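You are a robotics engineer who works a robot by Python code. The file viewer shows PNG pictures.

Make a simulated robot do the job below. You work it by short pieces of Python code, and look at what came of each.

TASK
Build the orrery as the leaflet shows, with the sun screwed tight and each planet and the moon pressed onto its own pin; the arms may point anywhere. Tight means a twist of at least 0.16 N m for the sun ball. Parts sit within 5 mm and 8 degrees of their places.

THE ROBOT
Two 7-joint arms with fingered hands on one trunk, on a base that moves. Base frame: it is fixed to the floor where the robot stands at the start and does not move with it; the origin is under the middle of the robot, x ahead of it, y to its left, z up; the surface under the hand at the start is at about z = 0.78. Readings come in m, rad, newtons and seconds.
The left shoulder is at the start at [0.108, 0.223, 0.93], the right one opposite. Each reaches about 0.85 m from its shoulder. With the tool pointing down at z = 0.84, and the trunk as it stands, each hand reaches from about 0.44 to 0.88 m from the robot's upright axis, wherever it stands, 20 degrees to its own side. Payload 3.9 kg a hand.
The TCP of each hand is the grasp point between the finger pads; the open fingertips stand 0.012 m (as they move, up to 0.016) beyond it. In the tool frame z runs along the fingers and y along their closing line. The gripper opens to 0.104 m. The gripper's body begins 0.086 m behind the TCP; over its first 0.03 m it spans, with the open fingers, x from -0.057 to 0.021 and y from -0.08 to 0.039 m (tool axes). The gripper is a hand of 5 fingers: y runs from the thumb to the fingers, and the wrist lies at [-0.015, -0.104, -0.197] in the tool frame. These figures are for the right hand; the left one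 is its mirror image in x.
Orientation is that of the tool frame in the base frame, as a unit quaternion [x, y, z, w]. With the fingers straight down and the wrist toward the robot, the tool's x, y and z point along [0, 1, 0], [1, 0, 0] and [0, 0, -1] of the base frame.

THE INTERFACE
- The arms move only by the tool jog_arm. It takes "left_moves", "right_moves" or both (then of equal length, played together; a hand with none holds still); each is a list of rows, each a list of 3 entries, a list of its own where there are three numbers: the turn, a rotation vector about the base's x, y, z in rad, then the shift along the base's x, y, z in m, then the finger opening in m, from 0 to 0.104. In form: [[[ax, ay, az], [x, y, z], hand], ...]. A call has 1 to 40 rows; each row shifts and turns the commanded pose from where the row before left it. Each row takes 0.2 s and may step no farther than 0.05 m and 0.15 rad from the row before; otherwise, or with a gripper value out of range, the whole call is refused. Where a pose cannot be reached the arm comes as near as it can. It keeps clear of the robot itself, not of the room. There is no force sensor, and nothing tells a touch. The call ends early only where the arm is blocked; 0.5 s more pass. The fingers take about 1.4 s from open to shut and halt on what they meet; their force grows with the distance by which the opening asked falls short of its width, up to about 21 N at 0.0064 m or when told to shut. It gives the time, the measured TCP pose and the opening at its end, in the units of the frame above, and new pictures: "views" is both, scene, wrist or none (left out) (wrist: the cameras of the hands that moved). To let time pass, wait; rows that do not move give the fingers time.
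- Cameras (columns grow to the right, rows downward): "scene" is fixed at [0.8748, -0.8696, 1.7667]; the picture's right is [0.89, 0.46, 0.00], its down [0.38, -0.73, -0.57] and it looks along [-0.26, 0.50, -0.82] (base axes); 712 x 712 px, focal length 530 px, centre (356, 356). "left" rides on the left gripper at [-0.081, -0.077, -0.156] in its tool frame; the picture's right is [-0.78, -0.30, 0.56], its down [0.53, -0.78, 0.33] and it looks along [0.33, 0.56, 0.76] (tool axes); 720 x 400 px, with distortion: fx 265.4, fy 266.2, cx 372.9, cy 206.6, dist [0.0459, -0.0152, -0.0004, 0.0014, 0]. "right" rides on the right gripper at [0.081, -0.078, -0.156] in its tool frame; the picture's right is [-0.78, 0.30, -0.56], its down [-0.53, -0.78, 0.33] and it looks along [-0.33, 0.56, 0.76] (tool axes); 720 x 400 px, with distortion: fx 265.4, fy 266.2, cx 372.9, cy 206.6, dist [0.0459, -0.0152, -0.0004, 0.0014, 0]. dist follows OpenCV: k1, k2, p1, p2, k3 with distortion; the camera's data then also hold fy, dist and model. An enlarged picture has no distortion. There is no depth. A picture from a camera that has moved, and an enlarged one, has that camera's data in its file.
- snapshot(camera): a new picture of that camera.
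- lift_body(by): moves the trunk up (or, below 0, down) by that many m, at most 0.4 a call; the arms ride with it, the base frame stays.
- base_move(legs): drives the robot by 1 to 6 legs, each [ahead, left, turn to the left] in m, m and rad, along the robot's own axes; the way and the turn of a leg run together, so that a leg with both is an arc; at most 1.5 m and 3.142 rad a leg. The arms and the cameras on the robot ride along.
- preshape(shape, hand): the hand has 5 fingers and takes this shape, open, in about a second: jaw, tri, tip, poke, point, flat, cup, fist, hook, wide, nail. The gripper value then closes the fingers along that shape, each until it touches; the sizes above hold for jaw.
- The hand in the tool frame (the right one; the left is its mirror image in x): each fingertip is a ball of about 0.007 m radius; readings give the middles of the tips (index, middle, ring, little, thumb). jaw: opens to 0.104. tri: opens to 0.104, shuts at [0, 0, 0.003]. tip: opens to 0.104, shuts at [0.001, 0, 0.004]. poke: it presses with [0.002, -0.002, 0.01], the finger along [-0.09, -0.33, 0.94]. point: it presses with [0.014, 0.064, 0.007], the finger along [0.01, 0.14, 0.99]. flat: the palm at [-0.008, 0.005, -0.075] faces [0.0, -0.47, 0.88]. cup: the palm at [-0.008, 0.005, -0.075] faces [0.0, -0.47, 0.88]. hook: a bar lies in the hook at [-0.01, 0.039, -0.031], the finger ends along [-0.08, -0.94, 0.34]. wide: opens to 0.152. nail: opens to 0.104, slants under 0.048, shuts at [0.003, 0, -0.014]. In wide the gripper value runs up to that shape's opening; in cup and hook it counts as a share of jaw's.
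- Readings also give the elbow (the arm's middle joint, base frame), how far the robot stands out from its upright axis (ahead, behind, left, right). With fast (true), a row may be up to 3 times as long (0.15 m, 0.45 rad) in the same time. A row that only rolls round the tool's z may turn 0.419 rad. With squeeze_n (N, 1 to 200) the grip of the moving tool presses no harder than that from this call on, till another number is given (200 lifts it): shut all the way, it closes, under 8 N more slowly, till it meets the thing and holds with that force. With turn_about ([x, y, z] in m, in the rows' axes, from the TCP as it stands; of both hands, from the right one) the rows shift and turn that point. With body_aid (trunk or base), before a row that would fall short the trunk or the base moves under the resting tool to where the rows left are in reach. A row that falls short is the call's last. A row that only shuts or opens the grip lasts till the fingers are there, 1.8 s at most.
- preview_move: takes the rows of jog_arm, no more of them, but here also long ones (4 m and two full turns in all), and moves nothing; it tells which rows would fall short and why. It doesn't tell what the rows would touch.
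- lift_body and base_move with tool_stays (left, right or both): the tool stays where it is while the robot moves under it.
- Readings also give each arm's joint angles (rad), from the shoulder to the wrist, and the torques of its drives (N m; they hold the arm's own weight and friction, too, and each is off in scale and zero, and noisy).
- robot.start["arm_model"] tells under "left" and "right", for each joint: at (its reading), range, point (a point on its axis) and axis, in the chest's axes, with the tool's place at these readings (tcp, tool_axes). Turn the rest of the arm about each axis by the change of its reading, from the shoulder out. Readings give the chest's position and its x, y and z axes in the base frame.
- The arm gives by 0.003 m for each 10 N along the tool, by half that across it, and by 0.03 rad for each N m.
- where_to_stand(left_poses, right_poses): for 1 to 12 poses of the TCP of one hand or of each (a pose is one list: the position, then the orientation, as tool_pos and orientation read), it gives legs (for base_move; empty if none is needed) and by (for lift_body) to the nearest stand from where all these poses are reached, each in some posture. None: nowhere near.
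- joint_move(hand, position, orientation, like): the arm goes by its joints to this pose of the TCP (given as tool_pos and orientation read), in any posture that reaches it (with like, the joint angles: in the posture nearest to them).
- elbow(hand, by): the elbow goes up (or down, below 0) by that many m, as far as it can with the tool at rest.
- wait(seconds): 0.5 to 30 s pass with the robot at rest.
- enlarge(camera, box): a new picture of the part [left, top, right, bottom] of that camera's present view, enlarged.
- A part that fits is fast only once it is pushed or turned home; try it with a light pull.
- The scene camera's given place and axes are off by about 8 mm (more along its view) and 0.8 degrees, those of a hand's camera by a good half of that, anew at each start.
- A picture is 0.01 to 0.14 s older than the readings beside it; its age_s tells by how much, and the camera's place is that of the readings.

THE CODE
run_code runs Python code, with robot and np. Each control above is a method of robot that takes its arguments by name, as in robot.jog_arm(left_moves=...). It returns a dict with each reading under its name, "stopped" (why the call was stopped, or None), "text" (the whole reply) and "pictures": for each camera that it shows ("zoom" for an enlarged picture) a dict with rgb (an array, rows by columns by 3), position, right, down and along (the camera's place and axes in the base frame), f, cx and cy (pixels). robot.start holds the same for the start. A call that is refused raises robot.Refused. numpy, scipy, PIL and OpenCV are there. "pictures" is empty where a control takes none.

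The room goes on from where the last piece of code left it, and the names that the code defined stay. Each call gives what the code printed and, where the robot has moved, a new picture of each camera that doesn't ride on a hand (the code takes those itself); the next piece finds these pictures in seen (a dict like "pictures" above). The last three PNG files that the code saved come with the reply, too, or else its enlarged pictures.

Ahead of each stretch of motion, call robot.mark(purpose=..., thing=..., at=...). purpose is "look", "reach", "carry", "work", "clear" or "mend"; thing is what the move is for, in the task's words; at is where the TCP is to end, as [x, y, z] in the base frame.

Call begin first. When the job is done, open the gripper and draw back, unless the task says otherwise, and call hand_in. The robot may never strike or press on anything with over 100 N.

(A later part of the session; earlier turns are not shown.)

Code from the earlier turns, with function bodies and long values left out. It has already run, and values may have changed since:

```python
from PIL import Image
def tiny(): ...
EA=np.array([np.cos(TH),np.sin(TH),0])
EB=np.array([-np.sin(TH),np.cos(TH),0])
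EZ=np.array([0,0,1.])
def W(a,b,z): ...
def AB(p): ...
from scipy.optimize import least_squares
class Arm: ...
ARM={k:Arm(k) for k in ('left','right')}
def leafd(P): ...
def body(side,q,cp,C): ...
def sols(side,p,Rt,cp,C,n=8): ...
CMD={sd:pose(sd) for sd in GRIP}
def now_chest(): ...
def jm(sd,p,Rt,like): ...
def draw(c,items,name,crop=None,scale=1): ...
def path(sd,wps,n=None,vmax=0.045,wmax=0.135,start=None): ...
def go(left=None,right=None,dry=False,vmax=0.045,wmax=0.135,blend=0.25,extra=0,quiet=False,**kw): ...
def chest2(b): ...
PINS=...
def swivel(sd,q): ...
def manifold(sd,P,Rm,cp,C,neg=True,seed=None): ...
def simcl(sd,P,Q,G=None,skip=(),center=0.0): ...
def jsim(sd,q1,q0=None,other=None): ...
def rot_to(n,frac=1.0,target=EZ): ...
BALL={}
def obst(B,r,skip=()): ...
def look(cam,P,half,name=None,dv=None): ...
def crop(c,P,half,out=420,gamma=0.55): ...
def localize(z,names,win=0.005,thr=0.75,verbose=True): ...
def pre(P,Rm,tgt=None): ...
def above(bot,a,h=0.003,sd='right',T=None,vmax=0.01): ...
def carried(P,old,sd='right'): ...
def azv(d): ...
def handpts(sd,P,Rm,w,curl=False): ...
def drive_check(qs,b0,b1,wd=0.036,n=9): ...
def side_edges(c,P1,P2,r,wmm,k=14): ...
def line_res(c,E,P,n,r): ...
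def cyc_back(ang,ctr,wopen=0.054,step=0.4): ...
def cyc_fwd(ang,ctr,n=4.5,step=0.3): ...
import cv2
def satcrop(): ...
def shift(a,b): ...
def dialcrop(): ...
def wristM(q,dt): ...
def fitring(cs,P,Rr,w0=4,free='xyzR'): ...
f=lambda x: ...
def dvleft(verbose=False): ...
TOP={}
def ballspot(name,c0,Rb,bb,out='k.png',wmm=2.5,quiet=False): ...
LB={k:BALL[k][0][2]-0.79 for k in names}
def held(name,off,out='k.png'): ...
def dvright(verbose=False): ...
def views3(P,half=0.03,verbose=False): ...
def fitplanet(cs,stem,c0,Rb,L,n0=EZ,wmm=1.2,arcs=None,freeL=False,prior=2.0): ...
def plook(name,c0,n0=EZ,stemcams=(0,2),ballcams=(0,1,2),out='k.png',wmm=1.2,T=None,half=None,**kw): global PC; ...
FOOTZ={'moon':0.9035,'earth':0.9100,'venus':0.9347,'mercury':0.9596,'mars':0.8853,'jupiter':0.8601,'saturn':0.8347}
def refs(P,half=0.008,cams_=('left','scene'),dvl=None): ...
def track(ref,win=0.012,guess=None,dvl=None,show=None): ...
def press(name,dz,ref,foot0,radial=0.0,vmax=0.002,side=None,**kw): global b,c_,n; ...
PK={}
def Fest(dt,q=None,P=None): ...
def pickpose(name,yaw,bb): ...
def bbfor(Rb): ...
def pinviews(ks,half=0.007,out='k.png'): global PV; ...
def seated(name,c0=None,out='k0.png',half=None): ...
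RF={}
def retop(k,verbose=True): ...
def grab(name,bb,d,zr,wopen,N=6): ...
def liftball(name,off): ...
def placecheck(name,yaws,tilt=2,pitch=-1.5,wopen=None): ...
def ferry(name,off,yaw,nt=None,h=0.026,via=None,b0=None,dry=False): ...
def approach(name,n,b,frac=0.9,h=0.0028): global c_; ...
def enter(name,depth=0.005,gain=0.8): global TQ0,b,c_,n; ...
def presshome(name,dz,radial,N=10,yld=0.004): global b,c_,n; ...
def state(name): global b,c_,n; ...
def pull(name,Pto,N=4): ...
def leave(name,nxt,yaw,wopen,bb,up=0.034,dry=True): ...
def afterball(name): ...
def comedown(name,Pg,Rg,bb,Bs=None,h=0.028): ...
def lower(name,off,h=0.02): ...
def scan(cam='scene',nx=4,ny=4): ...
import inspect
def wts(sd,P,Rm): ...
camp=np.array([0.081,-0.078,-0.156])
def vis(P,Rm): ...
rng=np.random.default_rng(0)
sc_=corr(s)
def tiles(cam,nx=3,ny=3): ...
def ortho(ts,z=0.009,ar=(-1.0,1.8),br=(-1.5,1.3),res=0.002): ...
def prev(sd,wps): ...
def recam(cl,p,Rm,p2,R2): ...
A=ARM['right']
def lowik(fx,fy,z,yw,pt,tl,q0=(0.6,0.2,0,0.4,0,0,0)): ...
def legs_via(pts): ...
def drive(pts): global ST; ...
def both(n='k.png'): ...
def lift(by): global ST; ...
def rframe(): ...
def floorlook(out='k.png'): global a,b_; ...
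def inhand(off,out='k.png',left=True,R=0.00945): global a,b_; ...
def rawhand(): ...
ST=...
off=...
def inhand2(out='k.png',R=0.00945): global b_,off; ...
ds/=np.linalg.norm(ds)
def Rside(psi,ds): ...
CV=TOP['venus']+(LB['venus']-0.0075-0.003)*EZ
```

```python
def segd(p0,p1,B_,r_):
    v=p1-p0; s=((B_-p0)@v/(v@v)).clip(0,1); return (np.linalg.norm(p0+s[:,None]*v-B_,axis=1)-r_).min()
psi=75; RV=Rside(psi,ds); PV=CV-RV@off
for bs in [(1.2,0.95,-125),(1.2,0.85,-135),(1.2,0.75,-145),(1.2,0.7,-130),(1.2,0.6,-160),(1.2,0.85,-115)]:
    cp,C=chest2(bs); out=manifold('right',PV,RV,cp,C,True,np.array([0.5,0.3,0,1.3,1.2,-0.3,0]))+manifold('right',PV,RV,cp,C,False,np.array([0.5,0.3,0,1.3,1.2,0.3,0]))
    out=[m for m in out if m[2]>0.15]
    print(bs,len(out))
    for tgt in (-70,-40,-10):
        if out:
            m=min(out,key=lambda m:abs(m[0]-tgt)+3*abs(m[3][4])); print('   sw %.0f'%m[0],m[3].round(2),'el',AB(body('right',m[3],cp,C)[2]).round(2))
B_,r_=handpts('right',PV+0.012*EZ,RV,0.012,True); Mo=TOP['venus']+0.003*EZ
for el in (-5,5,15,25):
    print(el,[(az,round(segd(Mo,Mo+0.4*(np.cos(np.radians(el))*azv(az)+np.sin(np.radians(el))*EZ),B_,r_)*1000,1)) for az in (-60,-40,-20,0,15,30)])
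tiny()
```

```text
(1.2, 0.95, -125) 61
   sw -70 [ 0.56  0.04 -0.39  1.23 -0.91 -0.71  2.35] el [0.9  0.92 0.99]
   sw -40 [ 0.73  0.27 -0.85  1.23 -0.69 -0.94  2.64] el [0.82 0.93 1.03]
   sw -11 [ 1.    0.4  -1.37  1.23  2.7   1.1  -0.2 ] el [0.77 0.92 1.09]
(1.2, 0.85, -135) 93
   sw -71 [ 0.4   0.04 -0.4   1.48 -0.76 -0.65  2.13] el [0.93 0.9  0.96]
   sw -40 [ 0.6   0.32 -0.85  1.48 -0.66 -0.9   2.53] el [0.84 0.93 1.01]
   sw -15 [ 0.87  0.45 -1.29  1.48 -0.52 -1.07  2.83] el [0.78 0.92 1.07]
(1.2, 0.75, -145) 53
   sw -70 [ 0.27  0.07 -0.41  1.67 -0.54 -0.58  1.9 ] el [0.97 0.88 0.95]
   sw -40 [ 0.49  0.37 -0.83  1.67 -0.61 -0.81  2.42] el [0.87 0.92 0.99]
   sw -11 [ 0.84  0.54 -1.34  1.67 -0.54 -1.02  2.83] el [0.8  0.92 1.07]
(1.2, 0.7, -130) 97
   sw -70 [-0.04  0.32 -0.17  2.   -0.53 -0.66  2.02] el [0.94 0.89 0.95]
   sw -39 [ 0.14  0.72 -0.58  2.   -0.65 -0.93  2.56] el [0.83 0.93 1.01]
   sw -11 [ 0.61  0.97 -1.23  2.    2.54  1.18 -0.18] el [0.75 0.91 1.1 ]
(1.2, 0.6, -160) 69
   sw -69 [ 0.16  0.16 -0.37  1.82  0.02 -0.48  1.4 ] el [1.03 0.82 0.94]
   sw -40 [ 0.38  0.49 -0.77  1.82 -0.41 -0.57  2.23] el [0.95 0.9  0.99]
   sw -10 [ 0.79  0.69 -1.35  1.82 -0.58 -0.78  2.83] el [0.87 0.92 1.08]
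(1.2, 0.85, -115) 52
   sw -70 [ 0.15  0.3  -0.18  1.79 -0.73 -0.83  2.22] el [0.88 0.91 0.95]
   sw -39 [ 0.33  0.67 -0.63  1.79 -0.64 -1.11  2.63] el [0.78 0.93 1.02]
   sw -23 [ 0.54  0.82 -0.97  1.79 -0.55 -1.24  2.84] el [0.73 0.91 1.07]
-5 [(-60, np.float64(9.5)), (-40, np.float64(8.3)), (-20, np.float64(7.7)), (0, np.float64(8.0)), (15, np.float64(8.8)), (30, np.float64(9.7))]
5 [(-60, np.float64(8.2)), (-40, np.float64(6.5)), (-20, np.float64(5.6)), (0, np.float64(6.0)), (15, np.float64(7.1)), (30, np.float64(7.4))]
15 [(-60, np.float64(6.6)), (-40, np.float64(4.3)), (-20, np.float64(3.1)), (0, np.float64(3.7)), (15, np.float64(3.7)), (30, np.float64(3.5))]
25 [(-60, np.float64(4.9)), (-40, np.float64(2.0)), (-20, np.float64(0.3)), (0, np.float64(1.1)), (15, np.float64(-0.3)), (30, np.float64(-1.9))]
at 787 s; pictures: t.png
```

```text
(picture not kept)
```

```python
F_=(1.2,0.8,-140); cp,C=chest2(F_); AL=ARM['left']
qR,ok=A.ik(C.T@(PV-cp),C.T@RV,np.array([0.35,0.12,-0.45,1.58,-0.65,-0.65,2.1])); print(ok,qR.round(2))
BR,rR,_=body('right',qR,cp,C); HR,hR=handpts('right',PV,RV,0.012,True); BR=np.vstack([BR,HR]); rR=np.concatenate([rR,hR])
campL=np.array([-0.081,-0.077,-0.156]); camRL=np.array([[-0.78,-0.30,0.56],[0.53,-0.78,0.33],[0.33,0.56,0.76]]).T
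maskL=np.zeros((400,720),np.uint8); cv2.fillPoly(maskL,[(np.array([(0,540),(250,500),(500,330),(600,300),(700,350),(765,430),(810,580),(670,665),(560,600),(420,800),(0,800)])//2)],1); maskL=cv2.dilate(maskL,np.ones((25,25),np.uint8))
def pixL(P,Rm,T):
    X=(T-P-Rm@campL)@(Rm@camRL); return 372.9+265.4*X[0]/max(X[2],0.01),206.6+266*X[1]/max(X[2],0.01)
SC=sc_['position']; res=[]; foot=np.array([*TOP['venus'][:2],0.93])
for i in range(40000):
    q=np.array([rng.uniform(-0.8,0.9),rng.uniform(0.05,0.9),rng.uniform(-1.2,0.8),rng.uniform(1.2,2.35),rng.uniform(-1.0,1.0),rng.uniform(-0.8,0.9),rng.uniform(-1.2,1.2)])
    t,Rm,_,_=AL.fk(q); t=C@t+cp; Rm=C@Rm; c=t+Rm@campL; d=AB(c-Mo); D=np.linalg.norm(d); az=np.degrees(np.arctan2(d[1],d[0])); el=np.degrees(np.arcsin(d[2]/D))
    if not(-17<az<15 and -3<el<14 and 0.24<D<0.5): continue
    good_=True
    for T in (Mo,foot):
        u,v=pixL(t,Rm,T)
        if not(150<u<640 and 35<v<365) or maskL[int(v),int(u)]: good_=False
    if not good_: continue
    B_,r_,el_=body('left',q,cp,C); H_,h_=handpts('left',t,Rm,0.045); B_=np.vstack([B_,H_]); r_=np.concatenate([r_,h_])
    cl=obst(B_,r_)[0]; cr=(np.linalg.norm(B_[:,None]-BR[None],axis=2)-r_[:,None]-rR[None]).min(); los=min(segd(SC,Mo,B_,r_),segd(SC,foot,B_,r_)); low=(B_[:,2]-r_).min()
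    if cl>0.05 and cr>0.07 and los>0.03 and low>0.83: res.append((np.abs(q-[-0.1,0.2,-0.2,1.9,0,0,0]).sum()+3*D,q,az,el,D,AB(t),pixL(t,Rm,Mo),cl,cr,los))
res.sort(key=lambda x:x[0]); print(len(res))
for r in res[:8]: print(r[1].round(2),'az %.0f el %.0f D %.2f'%r[2:5],r[5].round(2),np.round(r[6]),np.round(r[7:],2))
tiny()
```

```text
True [ 0.35  0.1  -0.47  1.58 -0.67 -0.66  2.09]
245
[-0.18  0.15 -0.2   2.15  0.28 -0.08 -0.13] az 15 el 7 D 0.39 [0.92 0.41 1.06] [565. 230.] [0.08 0.15 0.18]
[ 0.01  0.41 -0.28  1.99  0.28 -0.03 -0.33] az 5 el 1 D 0.36 [0.9  0.36 1.05] [562. 131.] [0.06 0.16 0.14]
[-0.28  0.26 -0.21  2.05  0.05  0.16  0.46] az 13 el 3 D 0.43 [0.95 0.43 1.01] [517. 237.] [0.09 0.17 0.21]
[-0.23  0.58 -0.12  2.09  0.    0.21  0.15] az 3 el 0 D 0.45 [0.99 0.36 1.05] [574. 160.] [0.13 0.21 0.22]
[-0.    0.44 -0.33  2.   -0.08 -0.02  0.66] az 9 el 8 D 0.39 [0.9  0.41 1.04] [514. 240.] [0.05 0.14 0.15]
[ 0.11  0.14 -0.3   2.13  0.04 -0.54 -0.33] az 14 el 11 D 0.34 [0.87 0.39 1.08] [549. 151.] [0.06 0.11 0.12]
[-0.06  0.44 -0.28  2.17 -0.29 -0.28 -0.16] az 5 el -0 D 0.39 [0.94 0.36 1.05] [513.  53.] [0.08 0.17 0.17]
[-0.13  0.61 -0.18  1.95  0.43 -0.07  0.24] az -1 el 2 D 0.43 [0.97 0.32 0.97] [570. 105.] [0.1  0.26 0.21]
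at 787 s; pictures: t.png
```

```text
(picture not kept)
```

```python
lift(0.375); inhand2('k0.png')
if max(ST['stands out'][2:])<0.345 and ST['right_width']>0.003:
    drive([(0.92,1.39,0),(1.30,1.06,-90)]); inhand2()
```

```text
t 792.3 None [-0.376, 0.015] chest [-0.107  1.402  1.259] out [0.359, 0.317, 0.322, 0.331]
left [0.215 1.579 0.59 ] el [-0.154  1.664  0.946] [-0.34  0.13 -0.2   1.37 -0.   -0.2  -0.  ]
right [0.233 1.216 0.602] el [-0.146  1.135  0.943] [-0.3   0.16 -0.22  1.4  -0.01 -0.26  0.04]
t 792.3 in tool mm [-1.5 -1.9  2.1] 0.02 s 0.2 dist [14.2 13.6 13.8] beyond the tips -1.5 w 0.0069 [[9.0, 7.5, 4.0], [-7.7, 10.0, 4.2], [-0.1, -15.7, 3.0]]
[[0.995, -0.006, 0.011], [0.558, 0.039, -1.571]] t 801.6 None base [1.2865 1.0419] h -91.3
t 801.6 in tool mm [-1.7 -1.8  2.1] 0.02 s -0.9 dist [14.3 13.4 14. ] beyond the tips -1.5 w 0.0069 [[9.0, 7.5, 4.0], [-7.7, 10.0, 4.2], [-0.1, -15.7, 3.0]]
at 802 s; pictures: scene, k0.png, k.png
```

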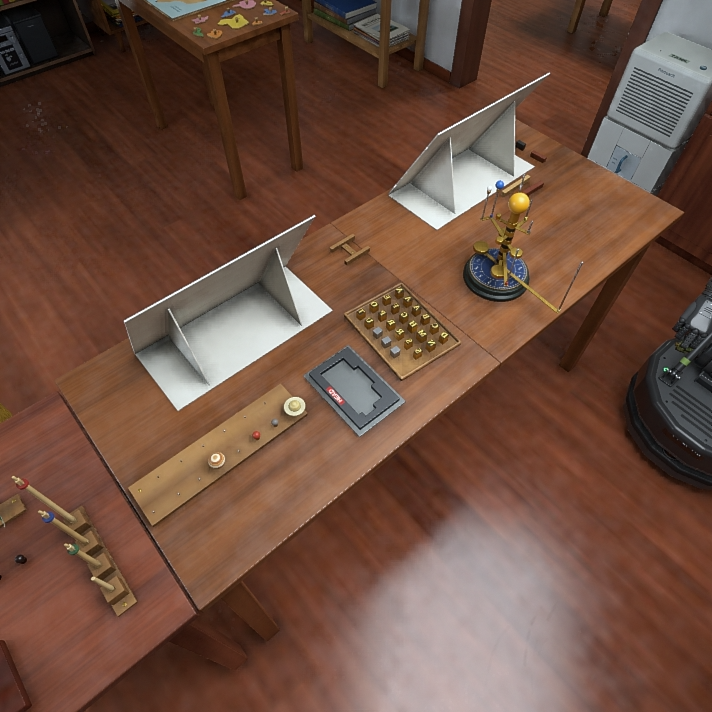

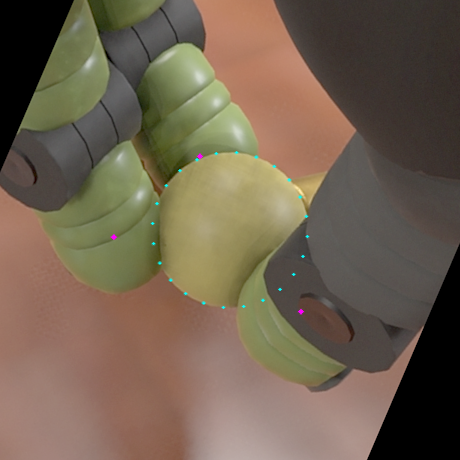

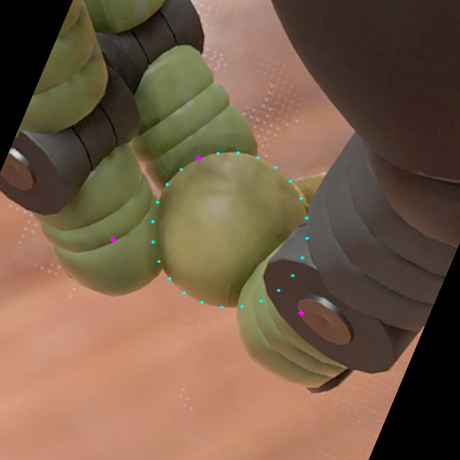

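```python
cpF,CF=chest2(F_); cp,C=now_chest()
Pup=PV+0.07*EZ+0.04*azv(psi-20); Pp,Rp=pre(Pup,RV,F_)
q1,ok=A.ik(C.T@(Pp-cp),C.T@Rp,np.array([0.3,0.15,-0.45,1.8,-0.6,-0.65,2.0])); print(ok,q1.round(2))
QLo=np.array([-0.13,0.3,-0.2,2.05,0.1,-0.02,0.2]); t,Rm,_,_=AL.fk(QLo); tL=CF@t+cpF; RL=CF@Rm; d=AB(tL+RL@campL-Mo); print('left',AB(tL),'az %.0f el %.0f D %.2f'%(np.degrees(np.arctan2(d[1],d[0])),np.degrees(np.arcsin(d[2]/np.linalg.norm(d))),np.linalg.norm(d)),np.round(pixL(tL,RL,Mo)),np.round(pixL(tL,RL,W(0.678,0.395,0.81))))
for sd,qq in (('right',q1),('left',QLo)):
    q0=np.array(ST[sd+'_joint angles']); lo=9; hi=0
    for s in np.linspace(0,1,9):
        q=q0+(qq-q0)*s; B_,r_,el=body(sd,q,cp,C); lo=min(lo,(B_@EA-r_).min()); hi=max(hi,(B_@EA+r_).max())
    print(sd,'a range',lo,hi)
jsim('right',q1); jsim('left',QLo,other=q1)
drive_check({'right':q1,'left':QLo},(1.2865,1.042,-91.3),F_,wd=0.02,n=11)
tiny()
```

```text
True [ 0.35  0.16 -0.47  1.86 -0.48 -0.87  1.91]
left [0.9263 0.3826 1.0318] az 9 el 5 D 0.39 [569. 199.] [609. 357.]
right a range 0.9593020000491312 1.235557731653904
left a range 1.3728763997610212 1.6660132322988226
   [1.1  0.74 0.6 ] 0.377 psaturn other 0.180
   [1.12 0.68 0.65] 0.342 psaturn other 0.183
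   [1.13 0.63 0.69] 0.314 psaturn other 0.206
   [1.15 0.59 0.74] 0.292 psaturn other 0.244
   [1.16 0.55 0.8 ] 0.277 psaturn other 0.291
   [1.17 0.51 0.86] 0.267 psaturn other 0.309
   [1.18 0.49 0.93] 0.263 psaturn other 0.325
   [1.18 0.47 1.  ] 0.263 psaturn other 0.326
   [1.18 0.46 1.07] 0.274 psaturn other 0.326
   [1.46 0.75 0.59] 0.659 psaturn other 0.326
   [1.46 0.7  0.64] 0.638 psaturn other 0.326
   [1.45 0.66 0.69] 0.620 psaturn other 0.310
   [1.45 0.63 0.74] 0.606 psaturn other 0.287
   [1.45 0.6  0.8 ] 0.593 psaturn other 0.264
   [1.44 0.58 0.85] 0.583 psaturn other 0.241
   [1.43 0.57 0.91] 0.575 psaturn other 0.222
   [1.43 0.56 0.97] 0.568 psaturn other 0.205
   [1.42 0.56 1.03] 0.568 psaturn other 0.193
right [1.18 0.46 1.06] hand 0.272 psaturn arm 0.288 psaturn | left [1.42 0.56 1.03] hand 0.569 psaturn arm 0.615 psaturn
right [1.13 0.44 1.06] hand 0.223 psaturn arm 0.242 psaturn | left [1.37 0.53 1.03] hand 0.511 psaturn arm 0.561 psaturn
right [1.07 0.43 1.06] hand 0.179 psaturn arm 0.201 psaturn | left [1.32 0.5  1.03] hand 0.454 psaturn arm 0.508 psaturn
right [1.01 0.43 1.06] hand 0.140 psaturn arm 0.167 psaturn | left [1.27 0.47 1.03] hand 0.399 psaturn arm 0.455 psaturn
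right [0.96 0.43 1.06] hand 0.107 psaturn arm 0.142 psaturn | left [1.22 0.45 1.03] hand 0.345 psaturn arm 0.403 psaturn
right [0.91 0.43 1.06] hand 0.082 psaturn arm 0.129 psaturn | left [1.17 0.43 1.03] hand 0.292 psaturn arm 0.352 psaturn
right [0.86 0.43 1.06] hand 0.084 psaturn arm 0.128 psaturn | left [1.12 0.41 1.03] hand 0.241 psaturn arm 0.303 psaturn
right [0.81 0.44 1.06] hand 0.094 psaturn arm 0.138 psaturn | left [1.07 0.4  1.03] hand 0.193 psaturn arm 0.255 psaturn
right [0.77 0.46 1.06] hand 0.077 BsunF arm 0.126 pvenus | left [1.02 0.39 1.03] hand 0.147 psaturn arm 0.209 psaturn
right [0.73 0.47 1.06] hand 0.068 BsunF arm 0.114 pvenus | left [0.97 0.39 1.03] hand 0.105 psaturn arm 0.164 psaturn
right [0.69 0.49 1.06] hand 0.072 pvenus arm 0.111 pvenus | left [0.93 0.38 1.03] hand 0.063 psaturn arm 0.122 psaturn
at 802 s; pictures: t.png
```

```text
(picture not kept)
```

```python
robot.mark(purpose='carry',thing='Venus',at=PV.tolist())
jm('right',Pp,Rp,q1); inhand2('k0.png')
Pl,Rl=pre(tL+0.015*EA,RL,F_); jm('left',Pl,Rl,QLo)
if ST['right_width']>0.003:
    drive([F_]); print([(sd,AB(CMD[sd][0]).round(3)) for sd in CMD]); inhand2('k0.png')
    zl=robot.snapshot(camera='left')['pictures']['left']; z=robot.snapshot(camera='right')['pictures']['right']; Image.fromarray(np.hstack([zl['rgb'],z['rgb']])).save('l.png')
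```

```text
t 805.1 stopped None base [1.287 1.042] h -91.3 chest [1.291 1.072 1.259]
 left tcp [1.4602 0.748  0.5911] w 0.0453 elbow [1.55 1.12 0.95] cl 1.002 q [-0.34  0.13 -0.2   1.38 -0.   -0.21 -0.  ]
 right tcp [1.1843 0.4607 1.0654] w 0.0070 elbow [0.9  0.83 1.06] cl 0.421 q [ 0.79  0.57 -1.13  1.88 -0.41 -1.16  2.56]
t 805.1 in tool mm [-2.  -1.6  2.4] 0.04 s 0.5 dist [14.4 13.4 13.7] beyond the tips -1.2 w 0.007 [[9.0, 7.5, 4.0], [-8.5, 9.9, 4.1], [0.2, -15.2, 2.9]]
t 807.0 stopped None base [1.287 1.042] h -91.3 chest [1.29  1.072 1.26 ]
 left tcp [1.429  0.5714 1.0318] w 0.0453 elbow [1.62 1.06 0.95] cl 0.967 q [-0.17  0.33 -0.18  2.08  0.18 -0.01  0.14]
 right tcp [1.1848 0.4601 1.0633] w 0.0063 elbow [0.9  0.83 1.06] cl 0.419 q [ 0.79  0.57 -1.13  1.88 -0.41 -1.16  2.56]
[[0.263, 0.028, -0.849]] t 809.7 None base [1.2009 0.7956] h -139.9
[('left', array([0.939, 0.382, 1.032])), ('right', array([0.693, 0.492, 1.066]))]
t 809.7 in tool mm [-2.1 -1.5  2.7] 0.03 s 1.3 dist [14.3 13.4 13.6] beyond the tips -0.7 w 0.0068 [[9.0, 7.5, 4.0], [-8.8, 10.0, 3.6], [-0.7, -15.0, 3.0]]
at 810 s; pictures: scene, k0.png, l.png
```

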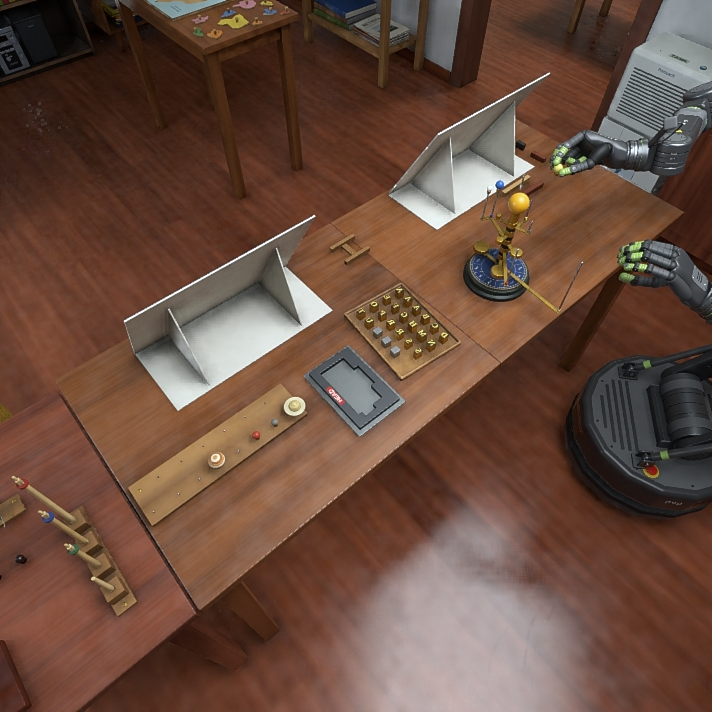

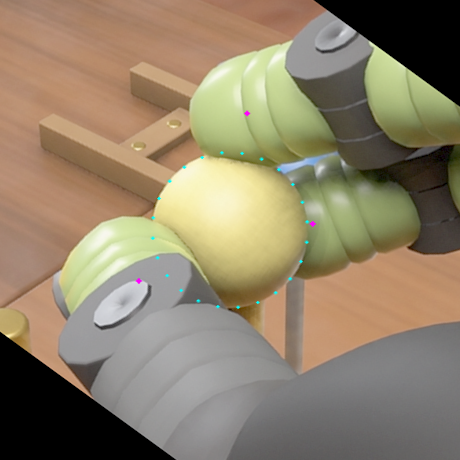

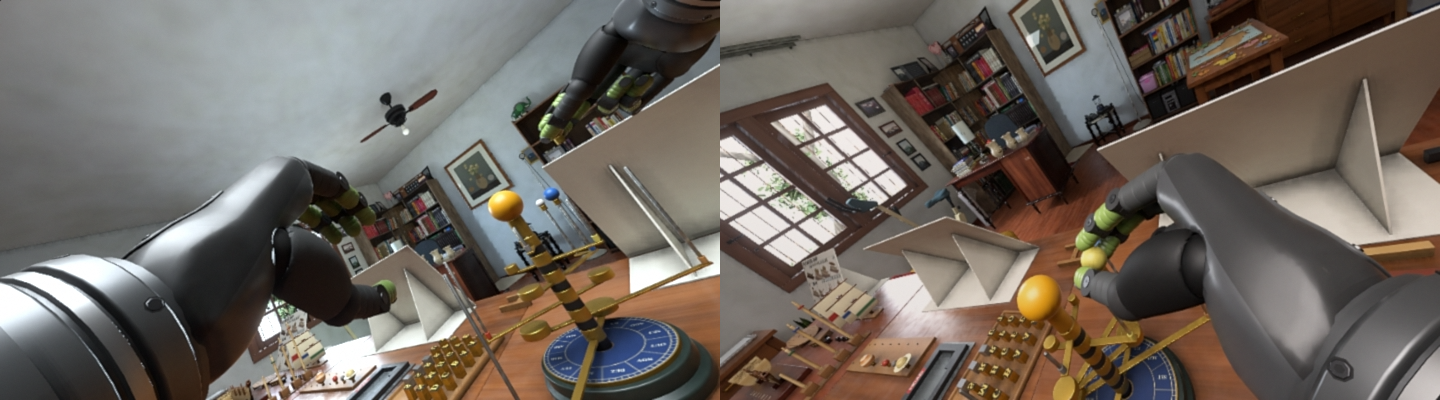

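```python
try:
    dvl=dvleft(True); print(dvl)
except Exception as e: print(e); dvl=None
pb=CMD['right'][0]+CMD['right'][1]@off
cl_=look('left',pb,0.03,dv=dvl); cs_=look('scene',pb,0.03); T=TOP['venus']
pl_=look('left',T,0.03,dv=dvl); ps_=look('scene',T,0.03)
items=[pb,pb+LB['venus']*(CMD['right'][1]@ds),T,TOP['earth'],T-0.02*EZ]
r1=np.hstack([draw(crop(c,pb-0.005*EZ,0.025,480),items,None) for c in (cl_,cs_)]); r2=np.hstack([draw(crop(c,T,0.025,480),items,None) for c in (pl_,ps_)])
Image.fromarray(np.vstack([r1,r2])).save('k.png')
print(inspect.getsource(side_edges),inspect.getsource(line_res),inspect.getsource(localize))
```

```text
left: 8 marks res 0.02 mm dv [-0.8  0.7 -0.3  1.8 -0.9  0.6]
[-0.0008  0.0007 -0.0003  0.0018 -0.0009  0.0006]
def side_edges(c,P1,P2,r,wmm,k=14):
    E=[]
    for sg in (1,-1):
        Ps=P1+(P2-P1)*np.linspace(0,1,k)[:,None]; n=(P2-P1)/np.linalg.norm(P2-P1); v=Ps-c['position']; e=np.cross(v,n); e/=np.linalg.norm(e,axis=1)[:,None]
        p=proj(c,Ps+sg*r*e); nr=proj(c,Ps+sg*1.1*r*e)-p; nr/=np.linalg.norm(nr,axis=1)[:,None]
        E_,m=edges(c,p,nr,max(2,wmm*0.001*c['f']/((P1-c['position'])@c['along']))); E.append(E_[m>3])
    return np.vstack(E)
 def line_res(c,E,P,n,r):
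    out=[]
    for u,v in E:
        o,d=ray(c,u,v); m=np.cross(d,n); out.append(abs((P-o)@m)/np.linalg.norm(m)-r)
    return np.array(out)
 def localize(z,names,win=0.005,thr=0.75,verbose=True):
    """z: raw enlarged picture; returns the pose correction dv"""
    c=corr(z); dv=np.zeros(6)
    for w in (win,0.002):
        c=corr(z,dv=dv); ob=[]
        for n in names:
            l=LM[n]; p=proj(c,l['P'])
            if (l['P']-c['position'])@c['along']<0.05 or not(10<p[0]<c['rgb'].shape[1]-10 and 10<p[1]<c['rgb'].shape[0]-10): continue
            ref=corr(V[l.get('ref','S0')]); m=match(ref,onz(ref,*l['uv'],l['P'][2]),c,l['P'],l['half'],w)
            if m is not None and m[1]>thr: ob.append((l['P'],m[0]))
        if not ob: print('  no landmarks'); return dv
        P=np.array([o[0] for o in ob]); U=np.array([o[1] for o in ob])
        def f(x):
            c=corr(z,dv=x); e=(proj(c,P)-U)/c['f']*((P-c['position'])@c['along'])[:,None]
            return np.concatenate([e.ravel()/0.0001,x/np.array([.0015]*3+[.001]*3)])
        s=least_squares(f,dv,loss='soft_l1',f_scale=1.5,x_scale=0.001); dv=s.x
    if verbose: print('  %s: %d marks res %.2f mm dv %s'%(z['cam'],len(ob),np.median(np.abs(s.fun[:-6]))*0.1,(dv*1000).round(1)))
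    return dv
at 810 s; pictures: k.png
```

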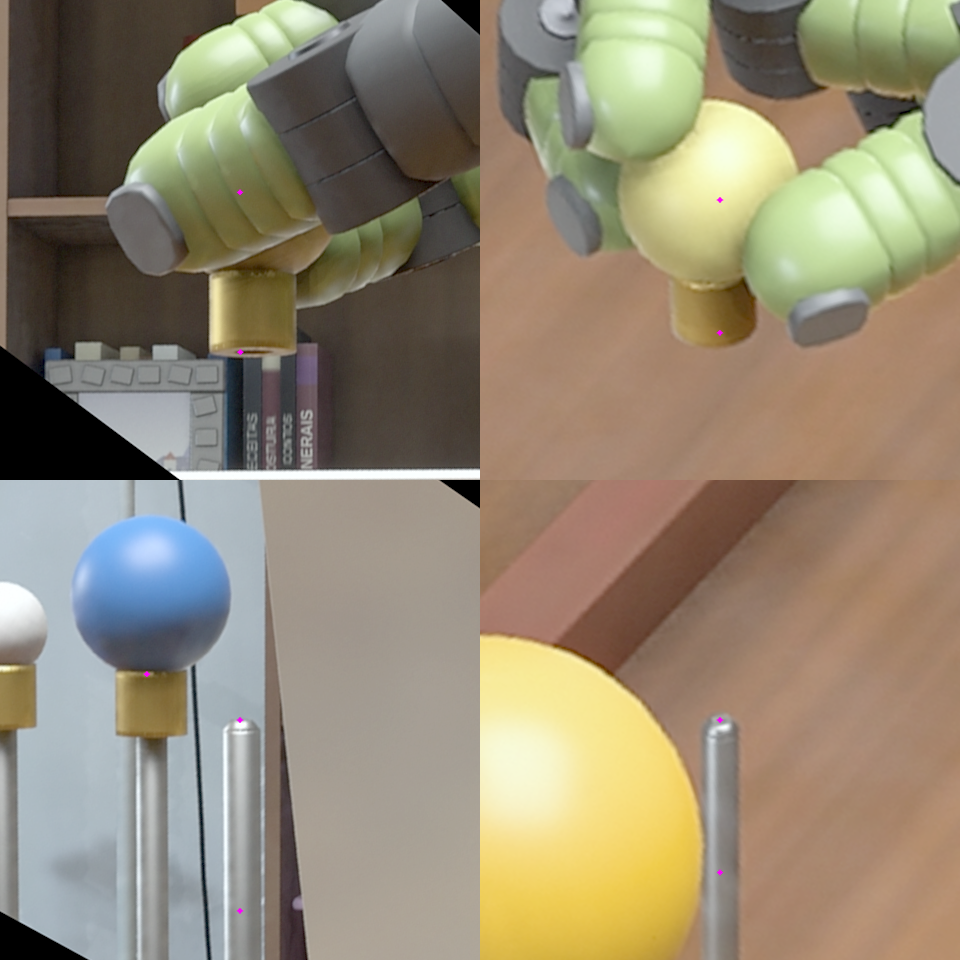

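```python
def fitpin(cs,T,r=0.002,z0=0.003,z1=0.016):
    x=T.copy()
    for w in (0.8,0.5):
        Es=[side_edges(c,x-z1*EZ,x-z0*EZ,r,w,14) for c in cs]
        s=least_squares(lambda v:np.concatenate([line_res(c,E,np.array([v[0],v[1],x[2]]),EZ,v[2])*1000 for c,E in zip(cs,Es)]),[x[0],x[1],r],loss='cauchy',f_scale=0.08,x_scale=0.001); x[:2]=s.x[:2]
    return x,s.x[2]
Tn,rp=fitpin([pl_,ps_],TOP['venus']); print(AB(Tn-TOP['venus'])*1000,rp); TOP['venus']=Tn
RF['venus']=refs(np.array([*Tn[:2],FOOTZ['venus']-0.003]),0.008,dvl=dvl)
Image.fromarray(np.hstack([c['rgb'] for c in RF['venus'][2]])).resize((640,320)).save('k0.png')
PK['venus']=dict(stemcams=(0,1),ballcams=(1,2))
c0=pb+0.00135*azv(107)-0.001*azv(24)+0.0005*EZ
c_,n,b=plook('venus',c0,EZ,T=c0-0.02*EZ,**PK['venus'])
```

```text
[-0.3042  0.3804  0.    ] 0.0021352158567976794
  no landmarks
venus [0.6918 0.4904 1.0627] axis [-0.031 -0.022  0.999] mouth-pin mm [0.23 0.23 2.91] L 0.0167 r 0.0044 res 0.10 [41, 48, 12, 10, 40, 40]
at 810 s; pictures: k0.png, k.png
```

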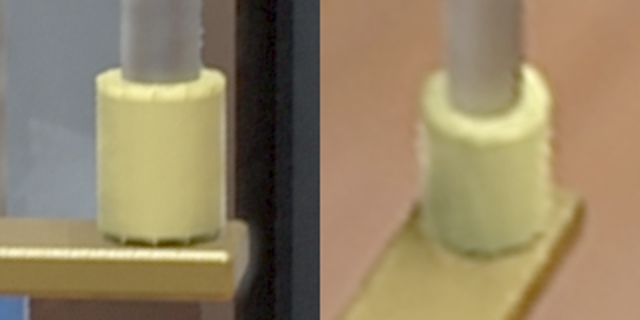

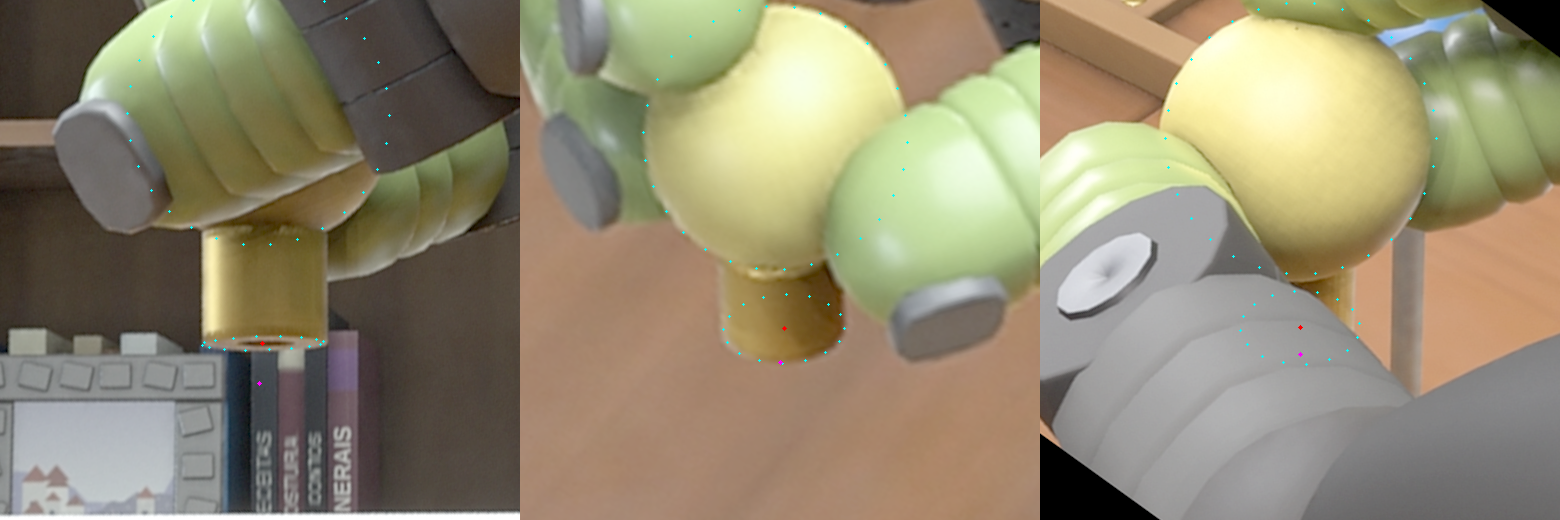

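```python
def views3(P,half=0.03,verbose=False):
    return [look('left',P,half,dv=dvleft(verbose)),look('scene',P,half),look('right',P,half,dv=dvright(verbose) if USE_DVR else None)]
USE_DVR=False
PK['venus']=dict(stemcams=(0,1),ballcams=(0,1))
c_,n,b=plook('venus',c_,EZ,T=c0-0.02*EZ,out='k0.png',**PK['venus'])
print('ball in cmd tool',CMD['right'][1].T@(c_-CMD['right'][0]),AB(b-TOP['venus']))
n2=EZ+0.7*(n-EZ); n2/=np.linalg.norm(n2); Rc=rot_to(n2); old=CMD['right']
tg=lambda d:(TOP['venus']+d+Rc@(old[0]-b),Rc@old[1],0.0)
w=[tg(0.03*EZ+0.25*(b-TOP['venus'])*[1,1,0]),tg(0.014*EZ),tg(0.006*EZ)]
P_,Q_=path('right',w,vmax=0.02)[1:]; print(simcl('right',P_,Q_,[0.012]*len(P_),('pvenus',))); print(prev('right',w+[tg(-0.013*EZ)]).split('\n')[0])
```

```text
venus [0.6917 0.4904 1.0627] axis [-0.036 -0.022  0.999] mouth-pin mm [0.23 0.26 2.89] L 0.0167 r 0.0044 res 0.08 [30, 41, 12, 10, 40, 40]
ball in cmd tool [-0.0025  0.0003  0.0023] [0.0192 0.033  0.0595]
ok True armcl 0.330 hand 0.030 BsunF@3 margin 0.29 end q [ 0.76  0.47 -1.16  1.61 -0.58 -1.    2.71] sw -22
every row is in reach
at 810 s; pictures: scene, k0.png
```

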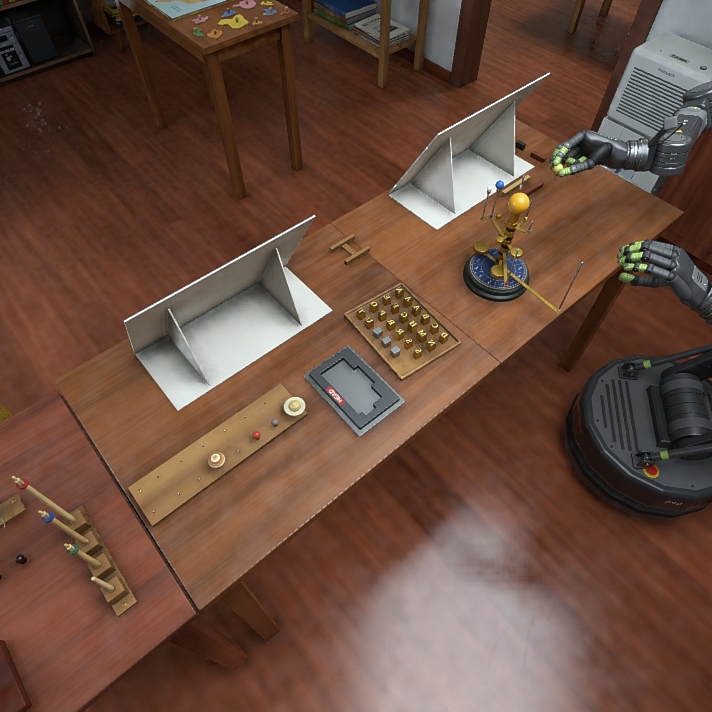

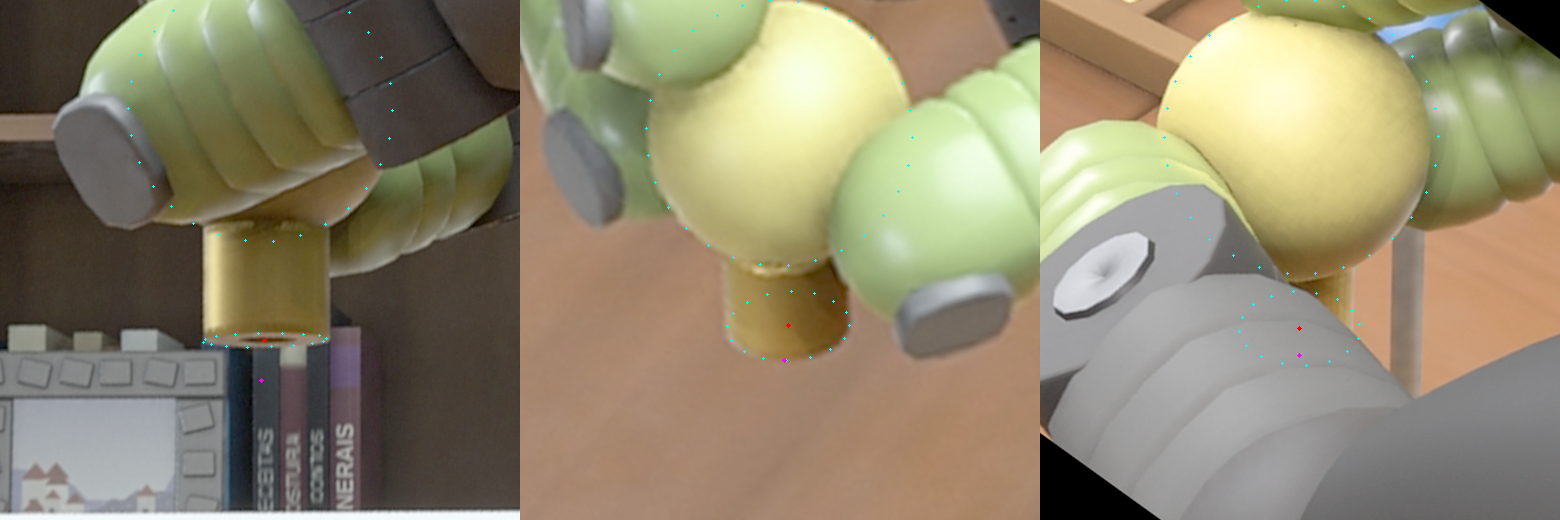

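```python
n2=EZ+0.85*(n-EZ); n2/=np.linalg.norm(n2); Rc=rot_to(n2)
w=[tg(0.03*EZ+0.25*(b-TOP['venus'])*[1,1,0]),tg(0.012*EZ),tg(0.004*EZ)]
go(right=w,vmax=0.018,blend=0)
c_,n,b=plook('venus',carried(c_,old),Rc@n,wmm=1.8,**PK['venus'])
```

```text
t 811.2
 right [0.6734 0.4585 1.0098] w 0.0068 err mm [-0.9 -0.5 -0.4] deg [-0.1 -0.2  0. ] el [0.81 0.93 1.04] cl 0.248 q [ 0.73  0.46 -1.13  1.61 -0.6  -1.    2.69]
venus [0.6719 0.4576 1.0069] axis [-0.015  0.017  1.   ] mouth-pin mm [-0.98 -0.52  3.65] L 0.0167 r 0.0044 res 0.12 [32, 42, 12, 12, 40, 40]
at 811 s; pictures: scene, k.png
```

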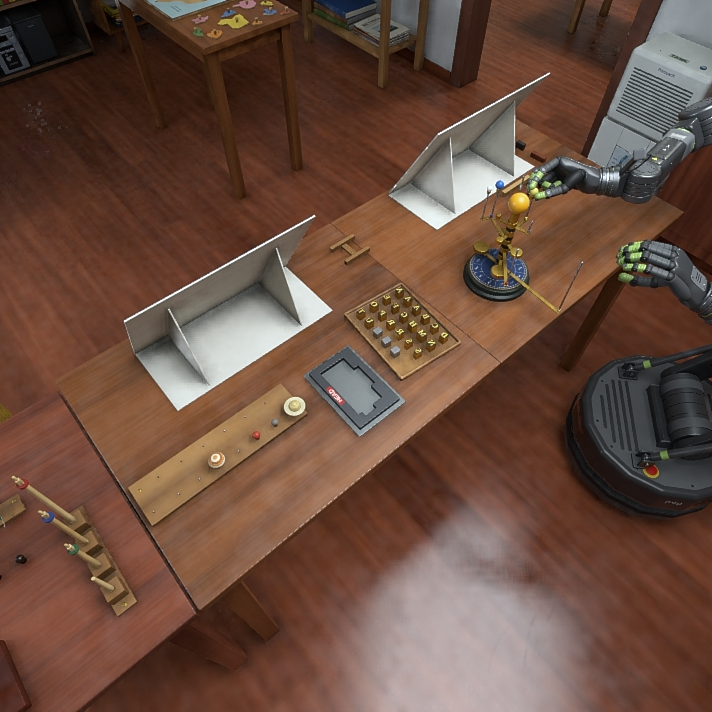

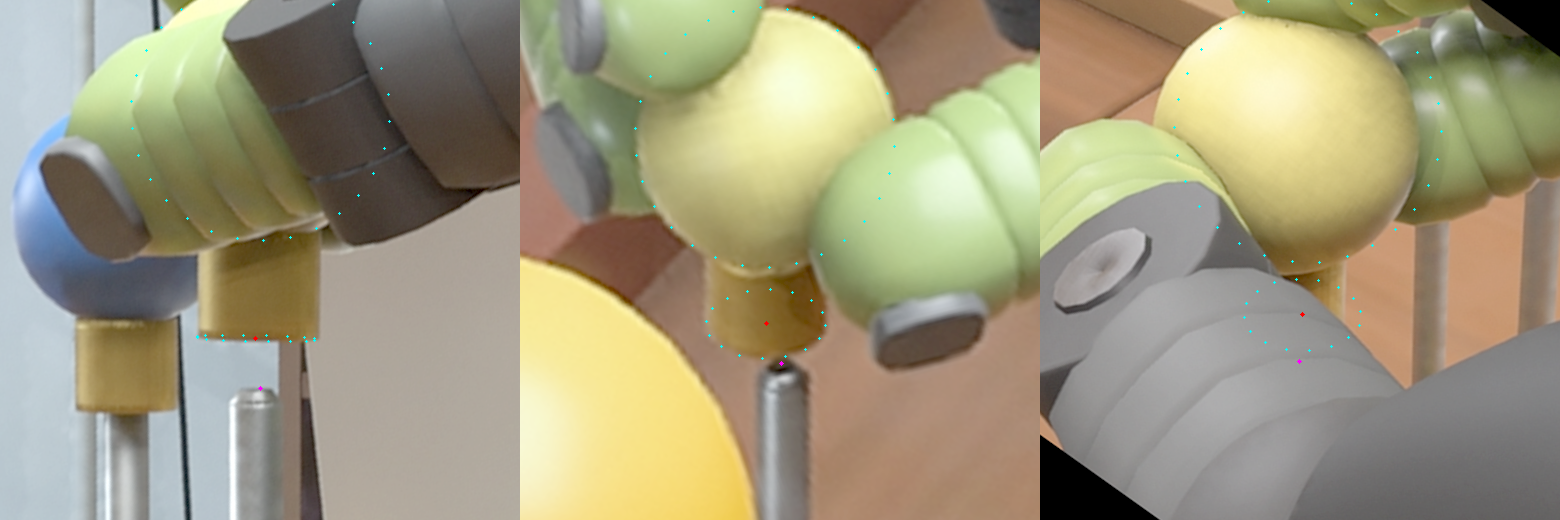

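```python
TOP['venus']=TOP['venus']-np.array([-0.0002,0.0004])@np.array([EA,EB])
old=CMD['right']; P,Rm=old
go(right=[(P+0.85*W(0.00144,-0.0001,0)-0.0028*EZ,Rm,0.0)],vmax=0.003,blend=0)
c_,n,b=plook('venus',carried(c_,old)+0.0002*EB,n,wmm=1.0,out='k0.png',**PK['venus'])
T=TOP['venus']; cs=[look('left',T,0.02,dv=dvleft()),look('scene',T,0.02)]
Image.fromarray(np.hstack([draw(crop(c,T,0.01,600),[T],None) for c in cs])).save('k.png')
```

```text
t 811.7
 right [0.6755 0.4571 1.0078] w 0.0068 err mm [ 0.  -1.8  0.4] deg [-0.1 -0.1 -0. ] el [0.81 0.93 1.04] cl 0.249 q [ 0.73  0.46 -1.13  1.61 -0.61 -1.    2.7 ]
venus [0.6733 0.4574 1.0037] axis [-0.02   0.013  1.   ] mouth-pin mm [ 0.28 -0.22  0.5 ] L 0.0167 r 0.0044 res 0.10 [27, 42, 12, 11, 40, 40]
at 812 s; pictures: scene, k0.png, k.png
```

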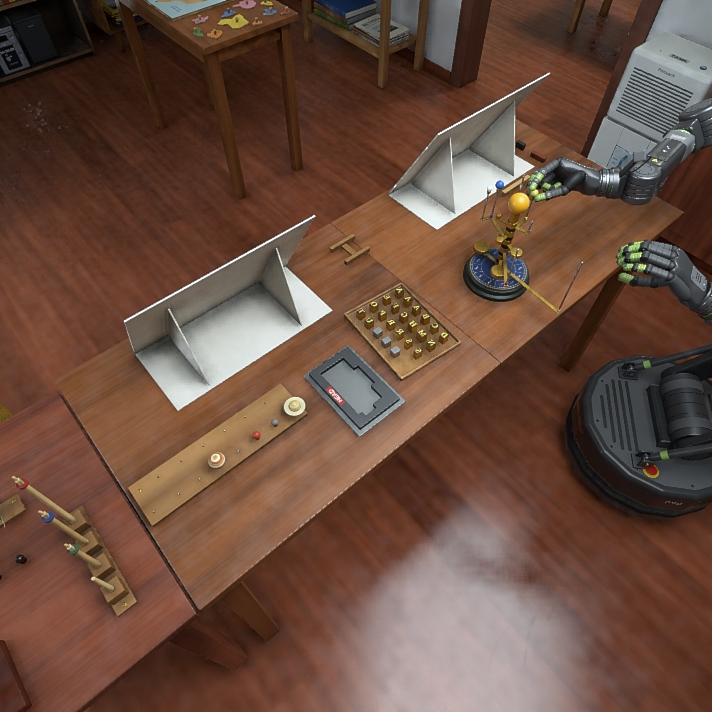

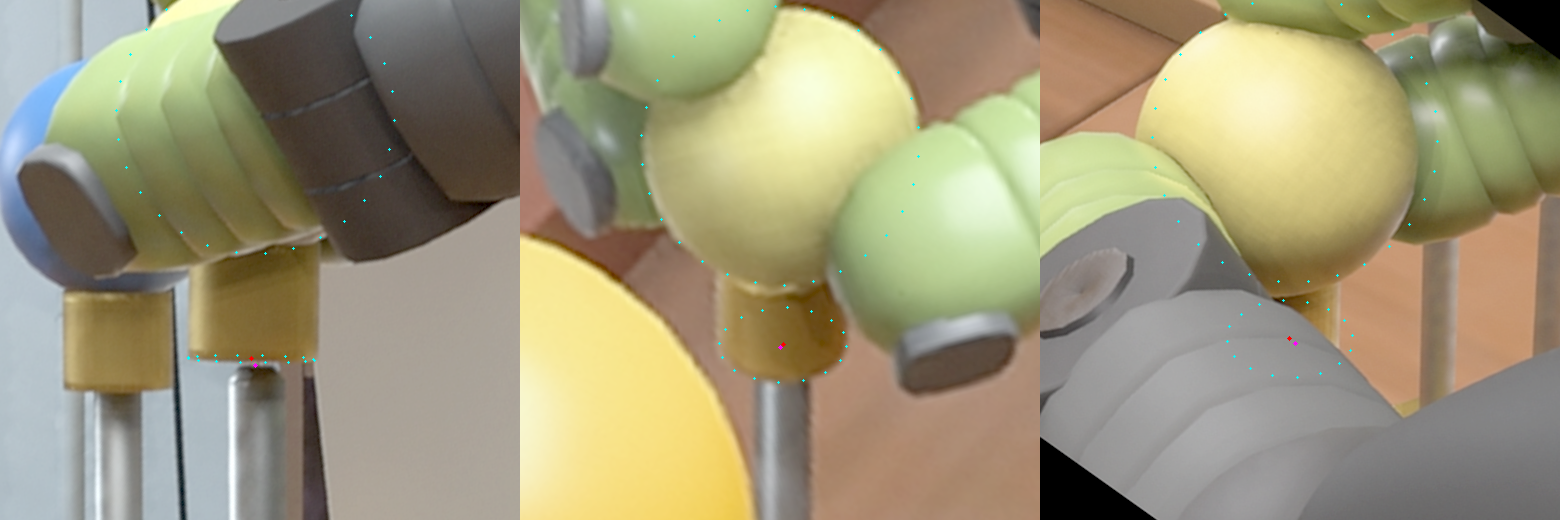

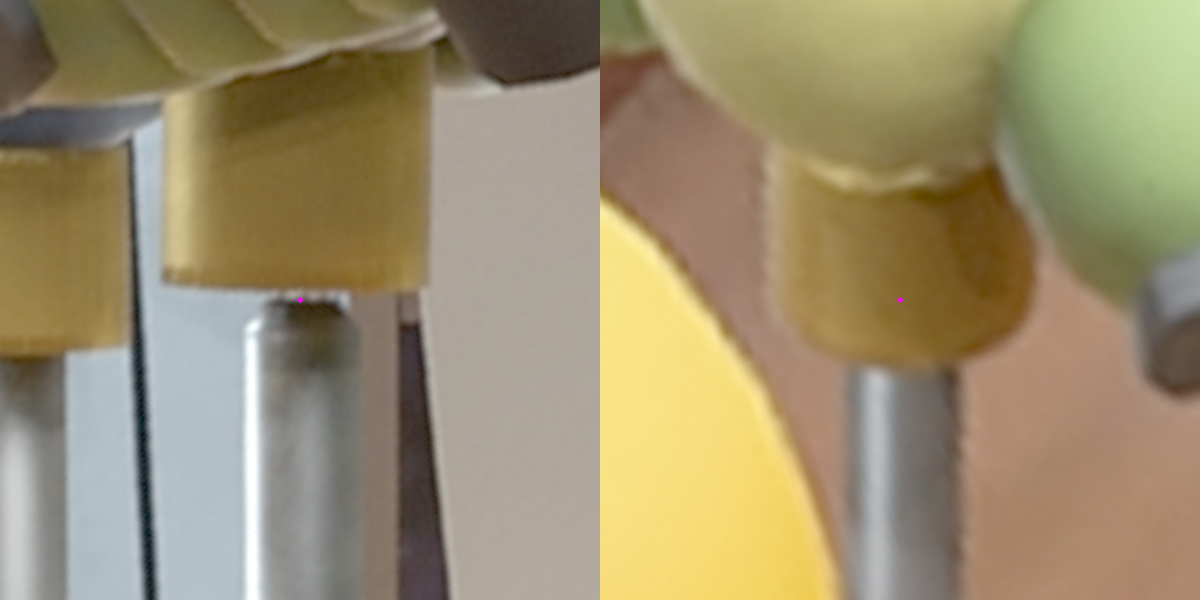

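```python
b=TOP['venus']+W(0.0001,-0.00025,0.0004)
enter('venus',depth=0.005); PE=CMD['right'][0].copy()
```

```text
t 812.6
 right [0.6753 0.4577 1.0018] w 0.0068 err mm [-0.1 -1.4 -0.2] deg [-0.1 -0.2  0. ] el [0.81 0.93 1.04] cl 0.250 q [ 0.72  0.45 -1.13  1.6  -0.62 -0.99  2.71]
venus [0.6735 0.4572 0.9983] axis [-0.016  0.024  1.   ] mouth-pin mm [ 0.4  -0.6  -4.97] L 0.0167 r 0.0044 res 0.11 [32, 43, 12, 11, 40, 40]
vs expected [ 0.25 -0.4  -0.07] | foot moved mm [ 0.42 -0.26  0.13] [0.98, 0.94] | depth 5.10 [11.88, 0.26, 5.65, 5.4, -0.9, 0.1, 0.05]
at 813 s; pictures: scene, k.png
```

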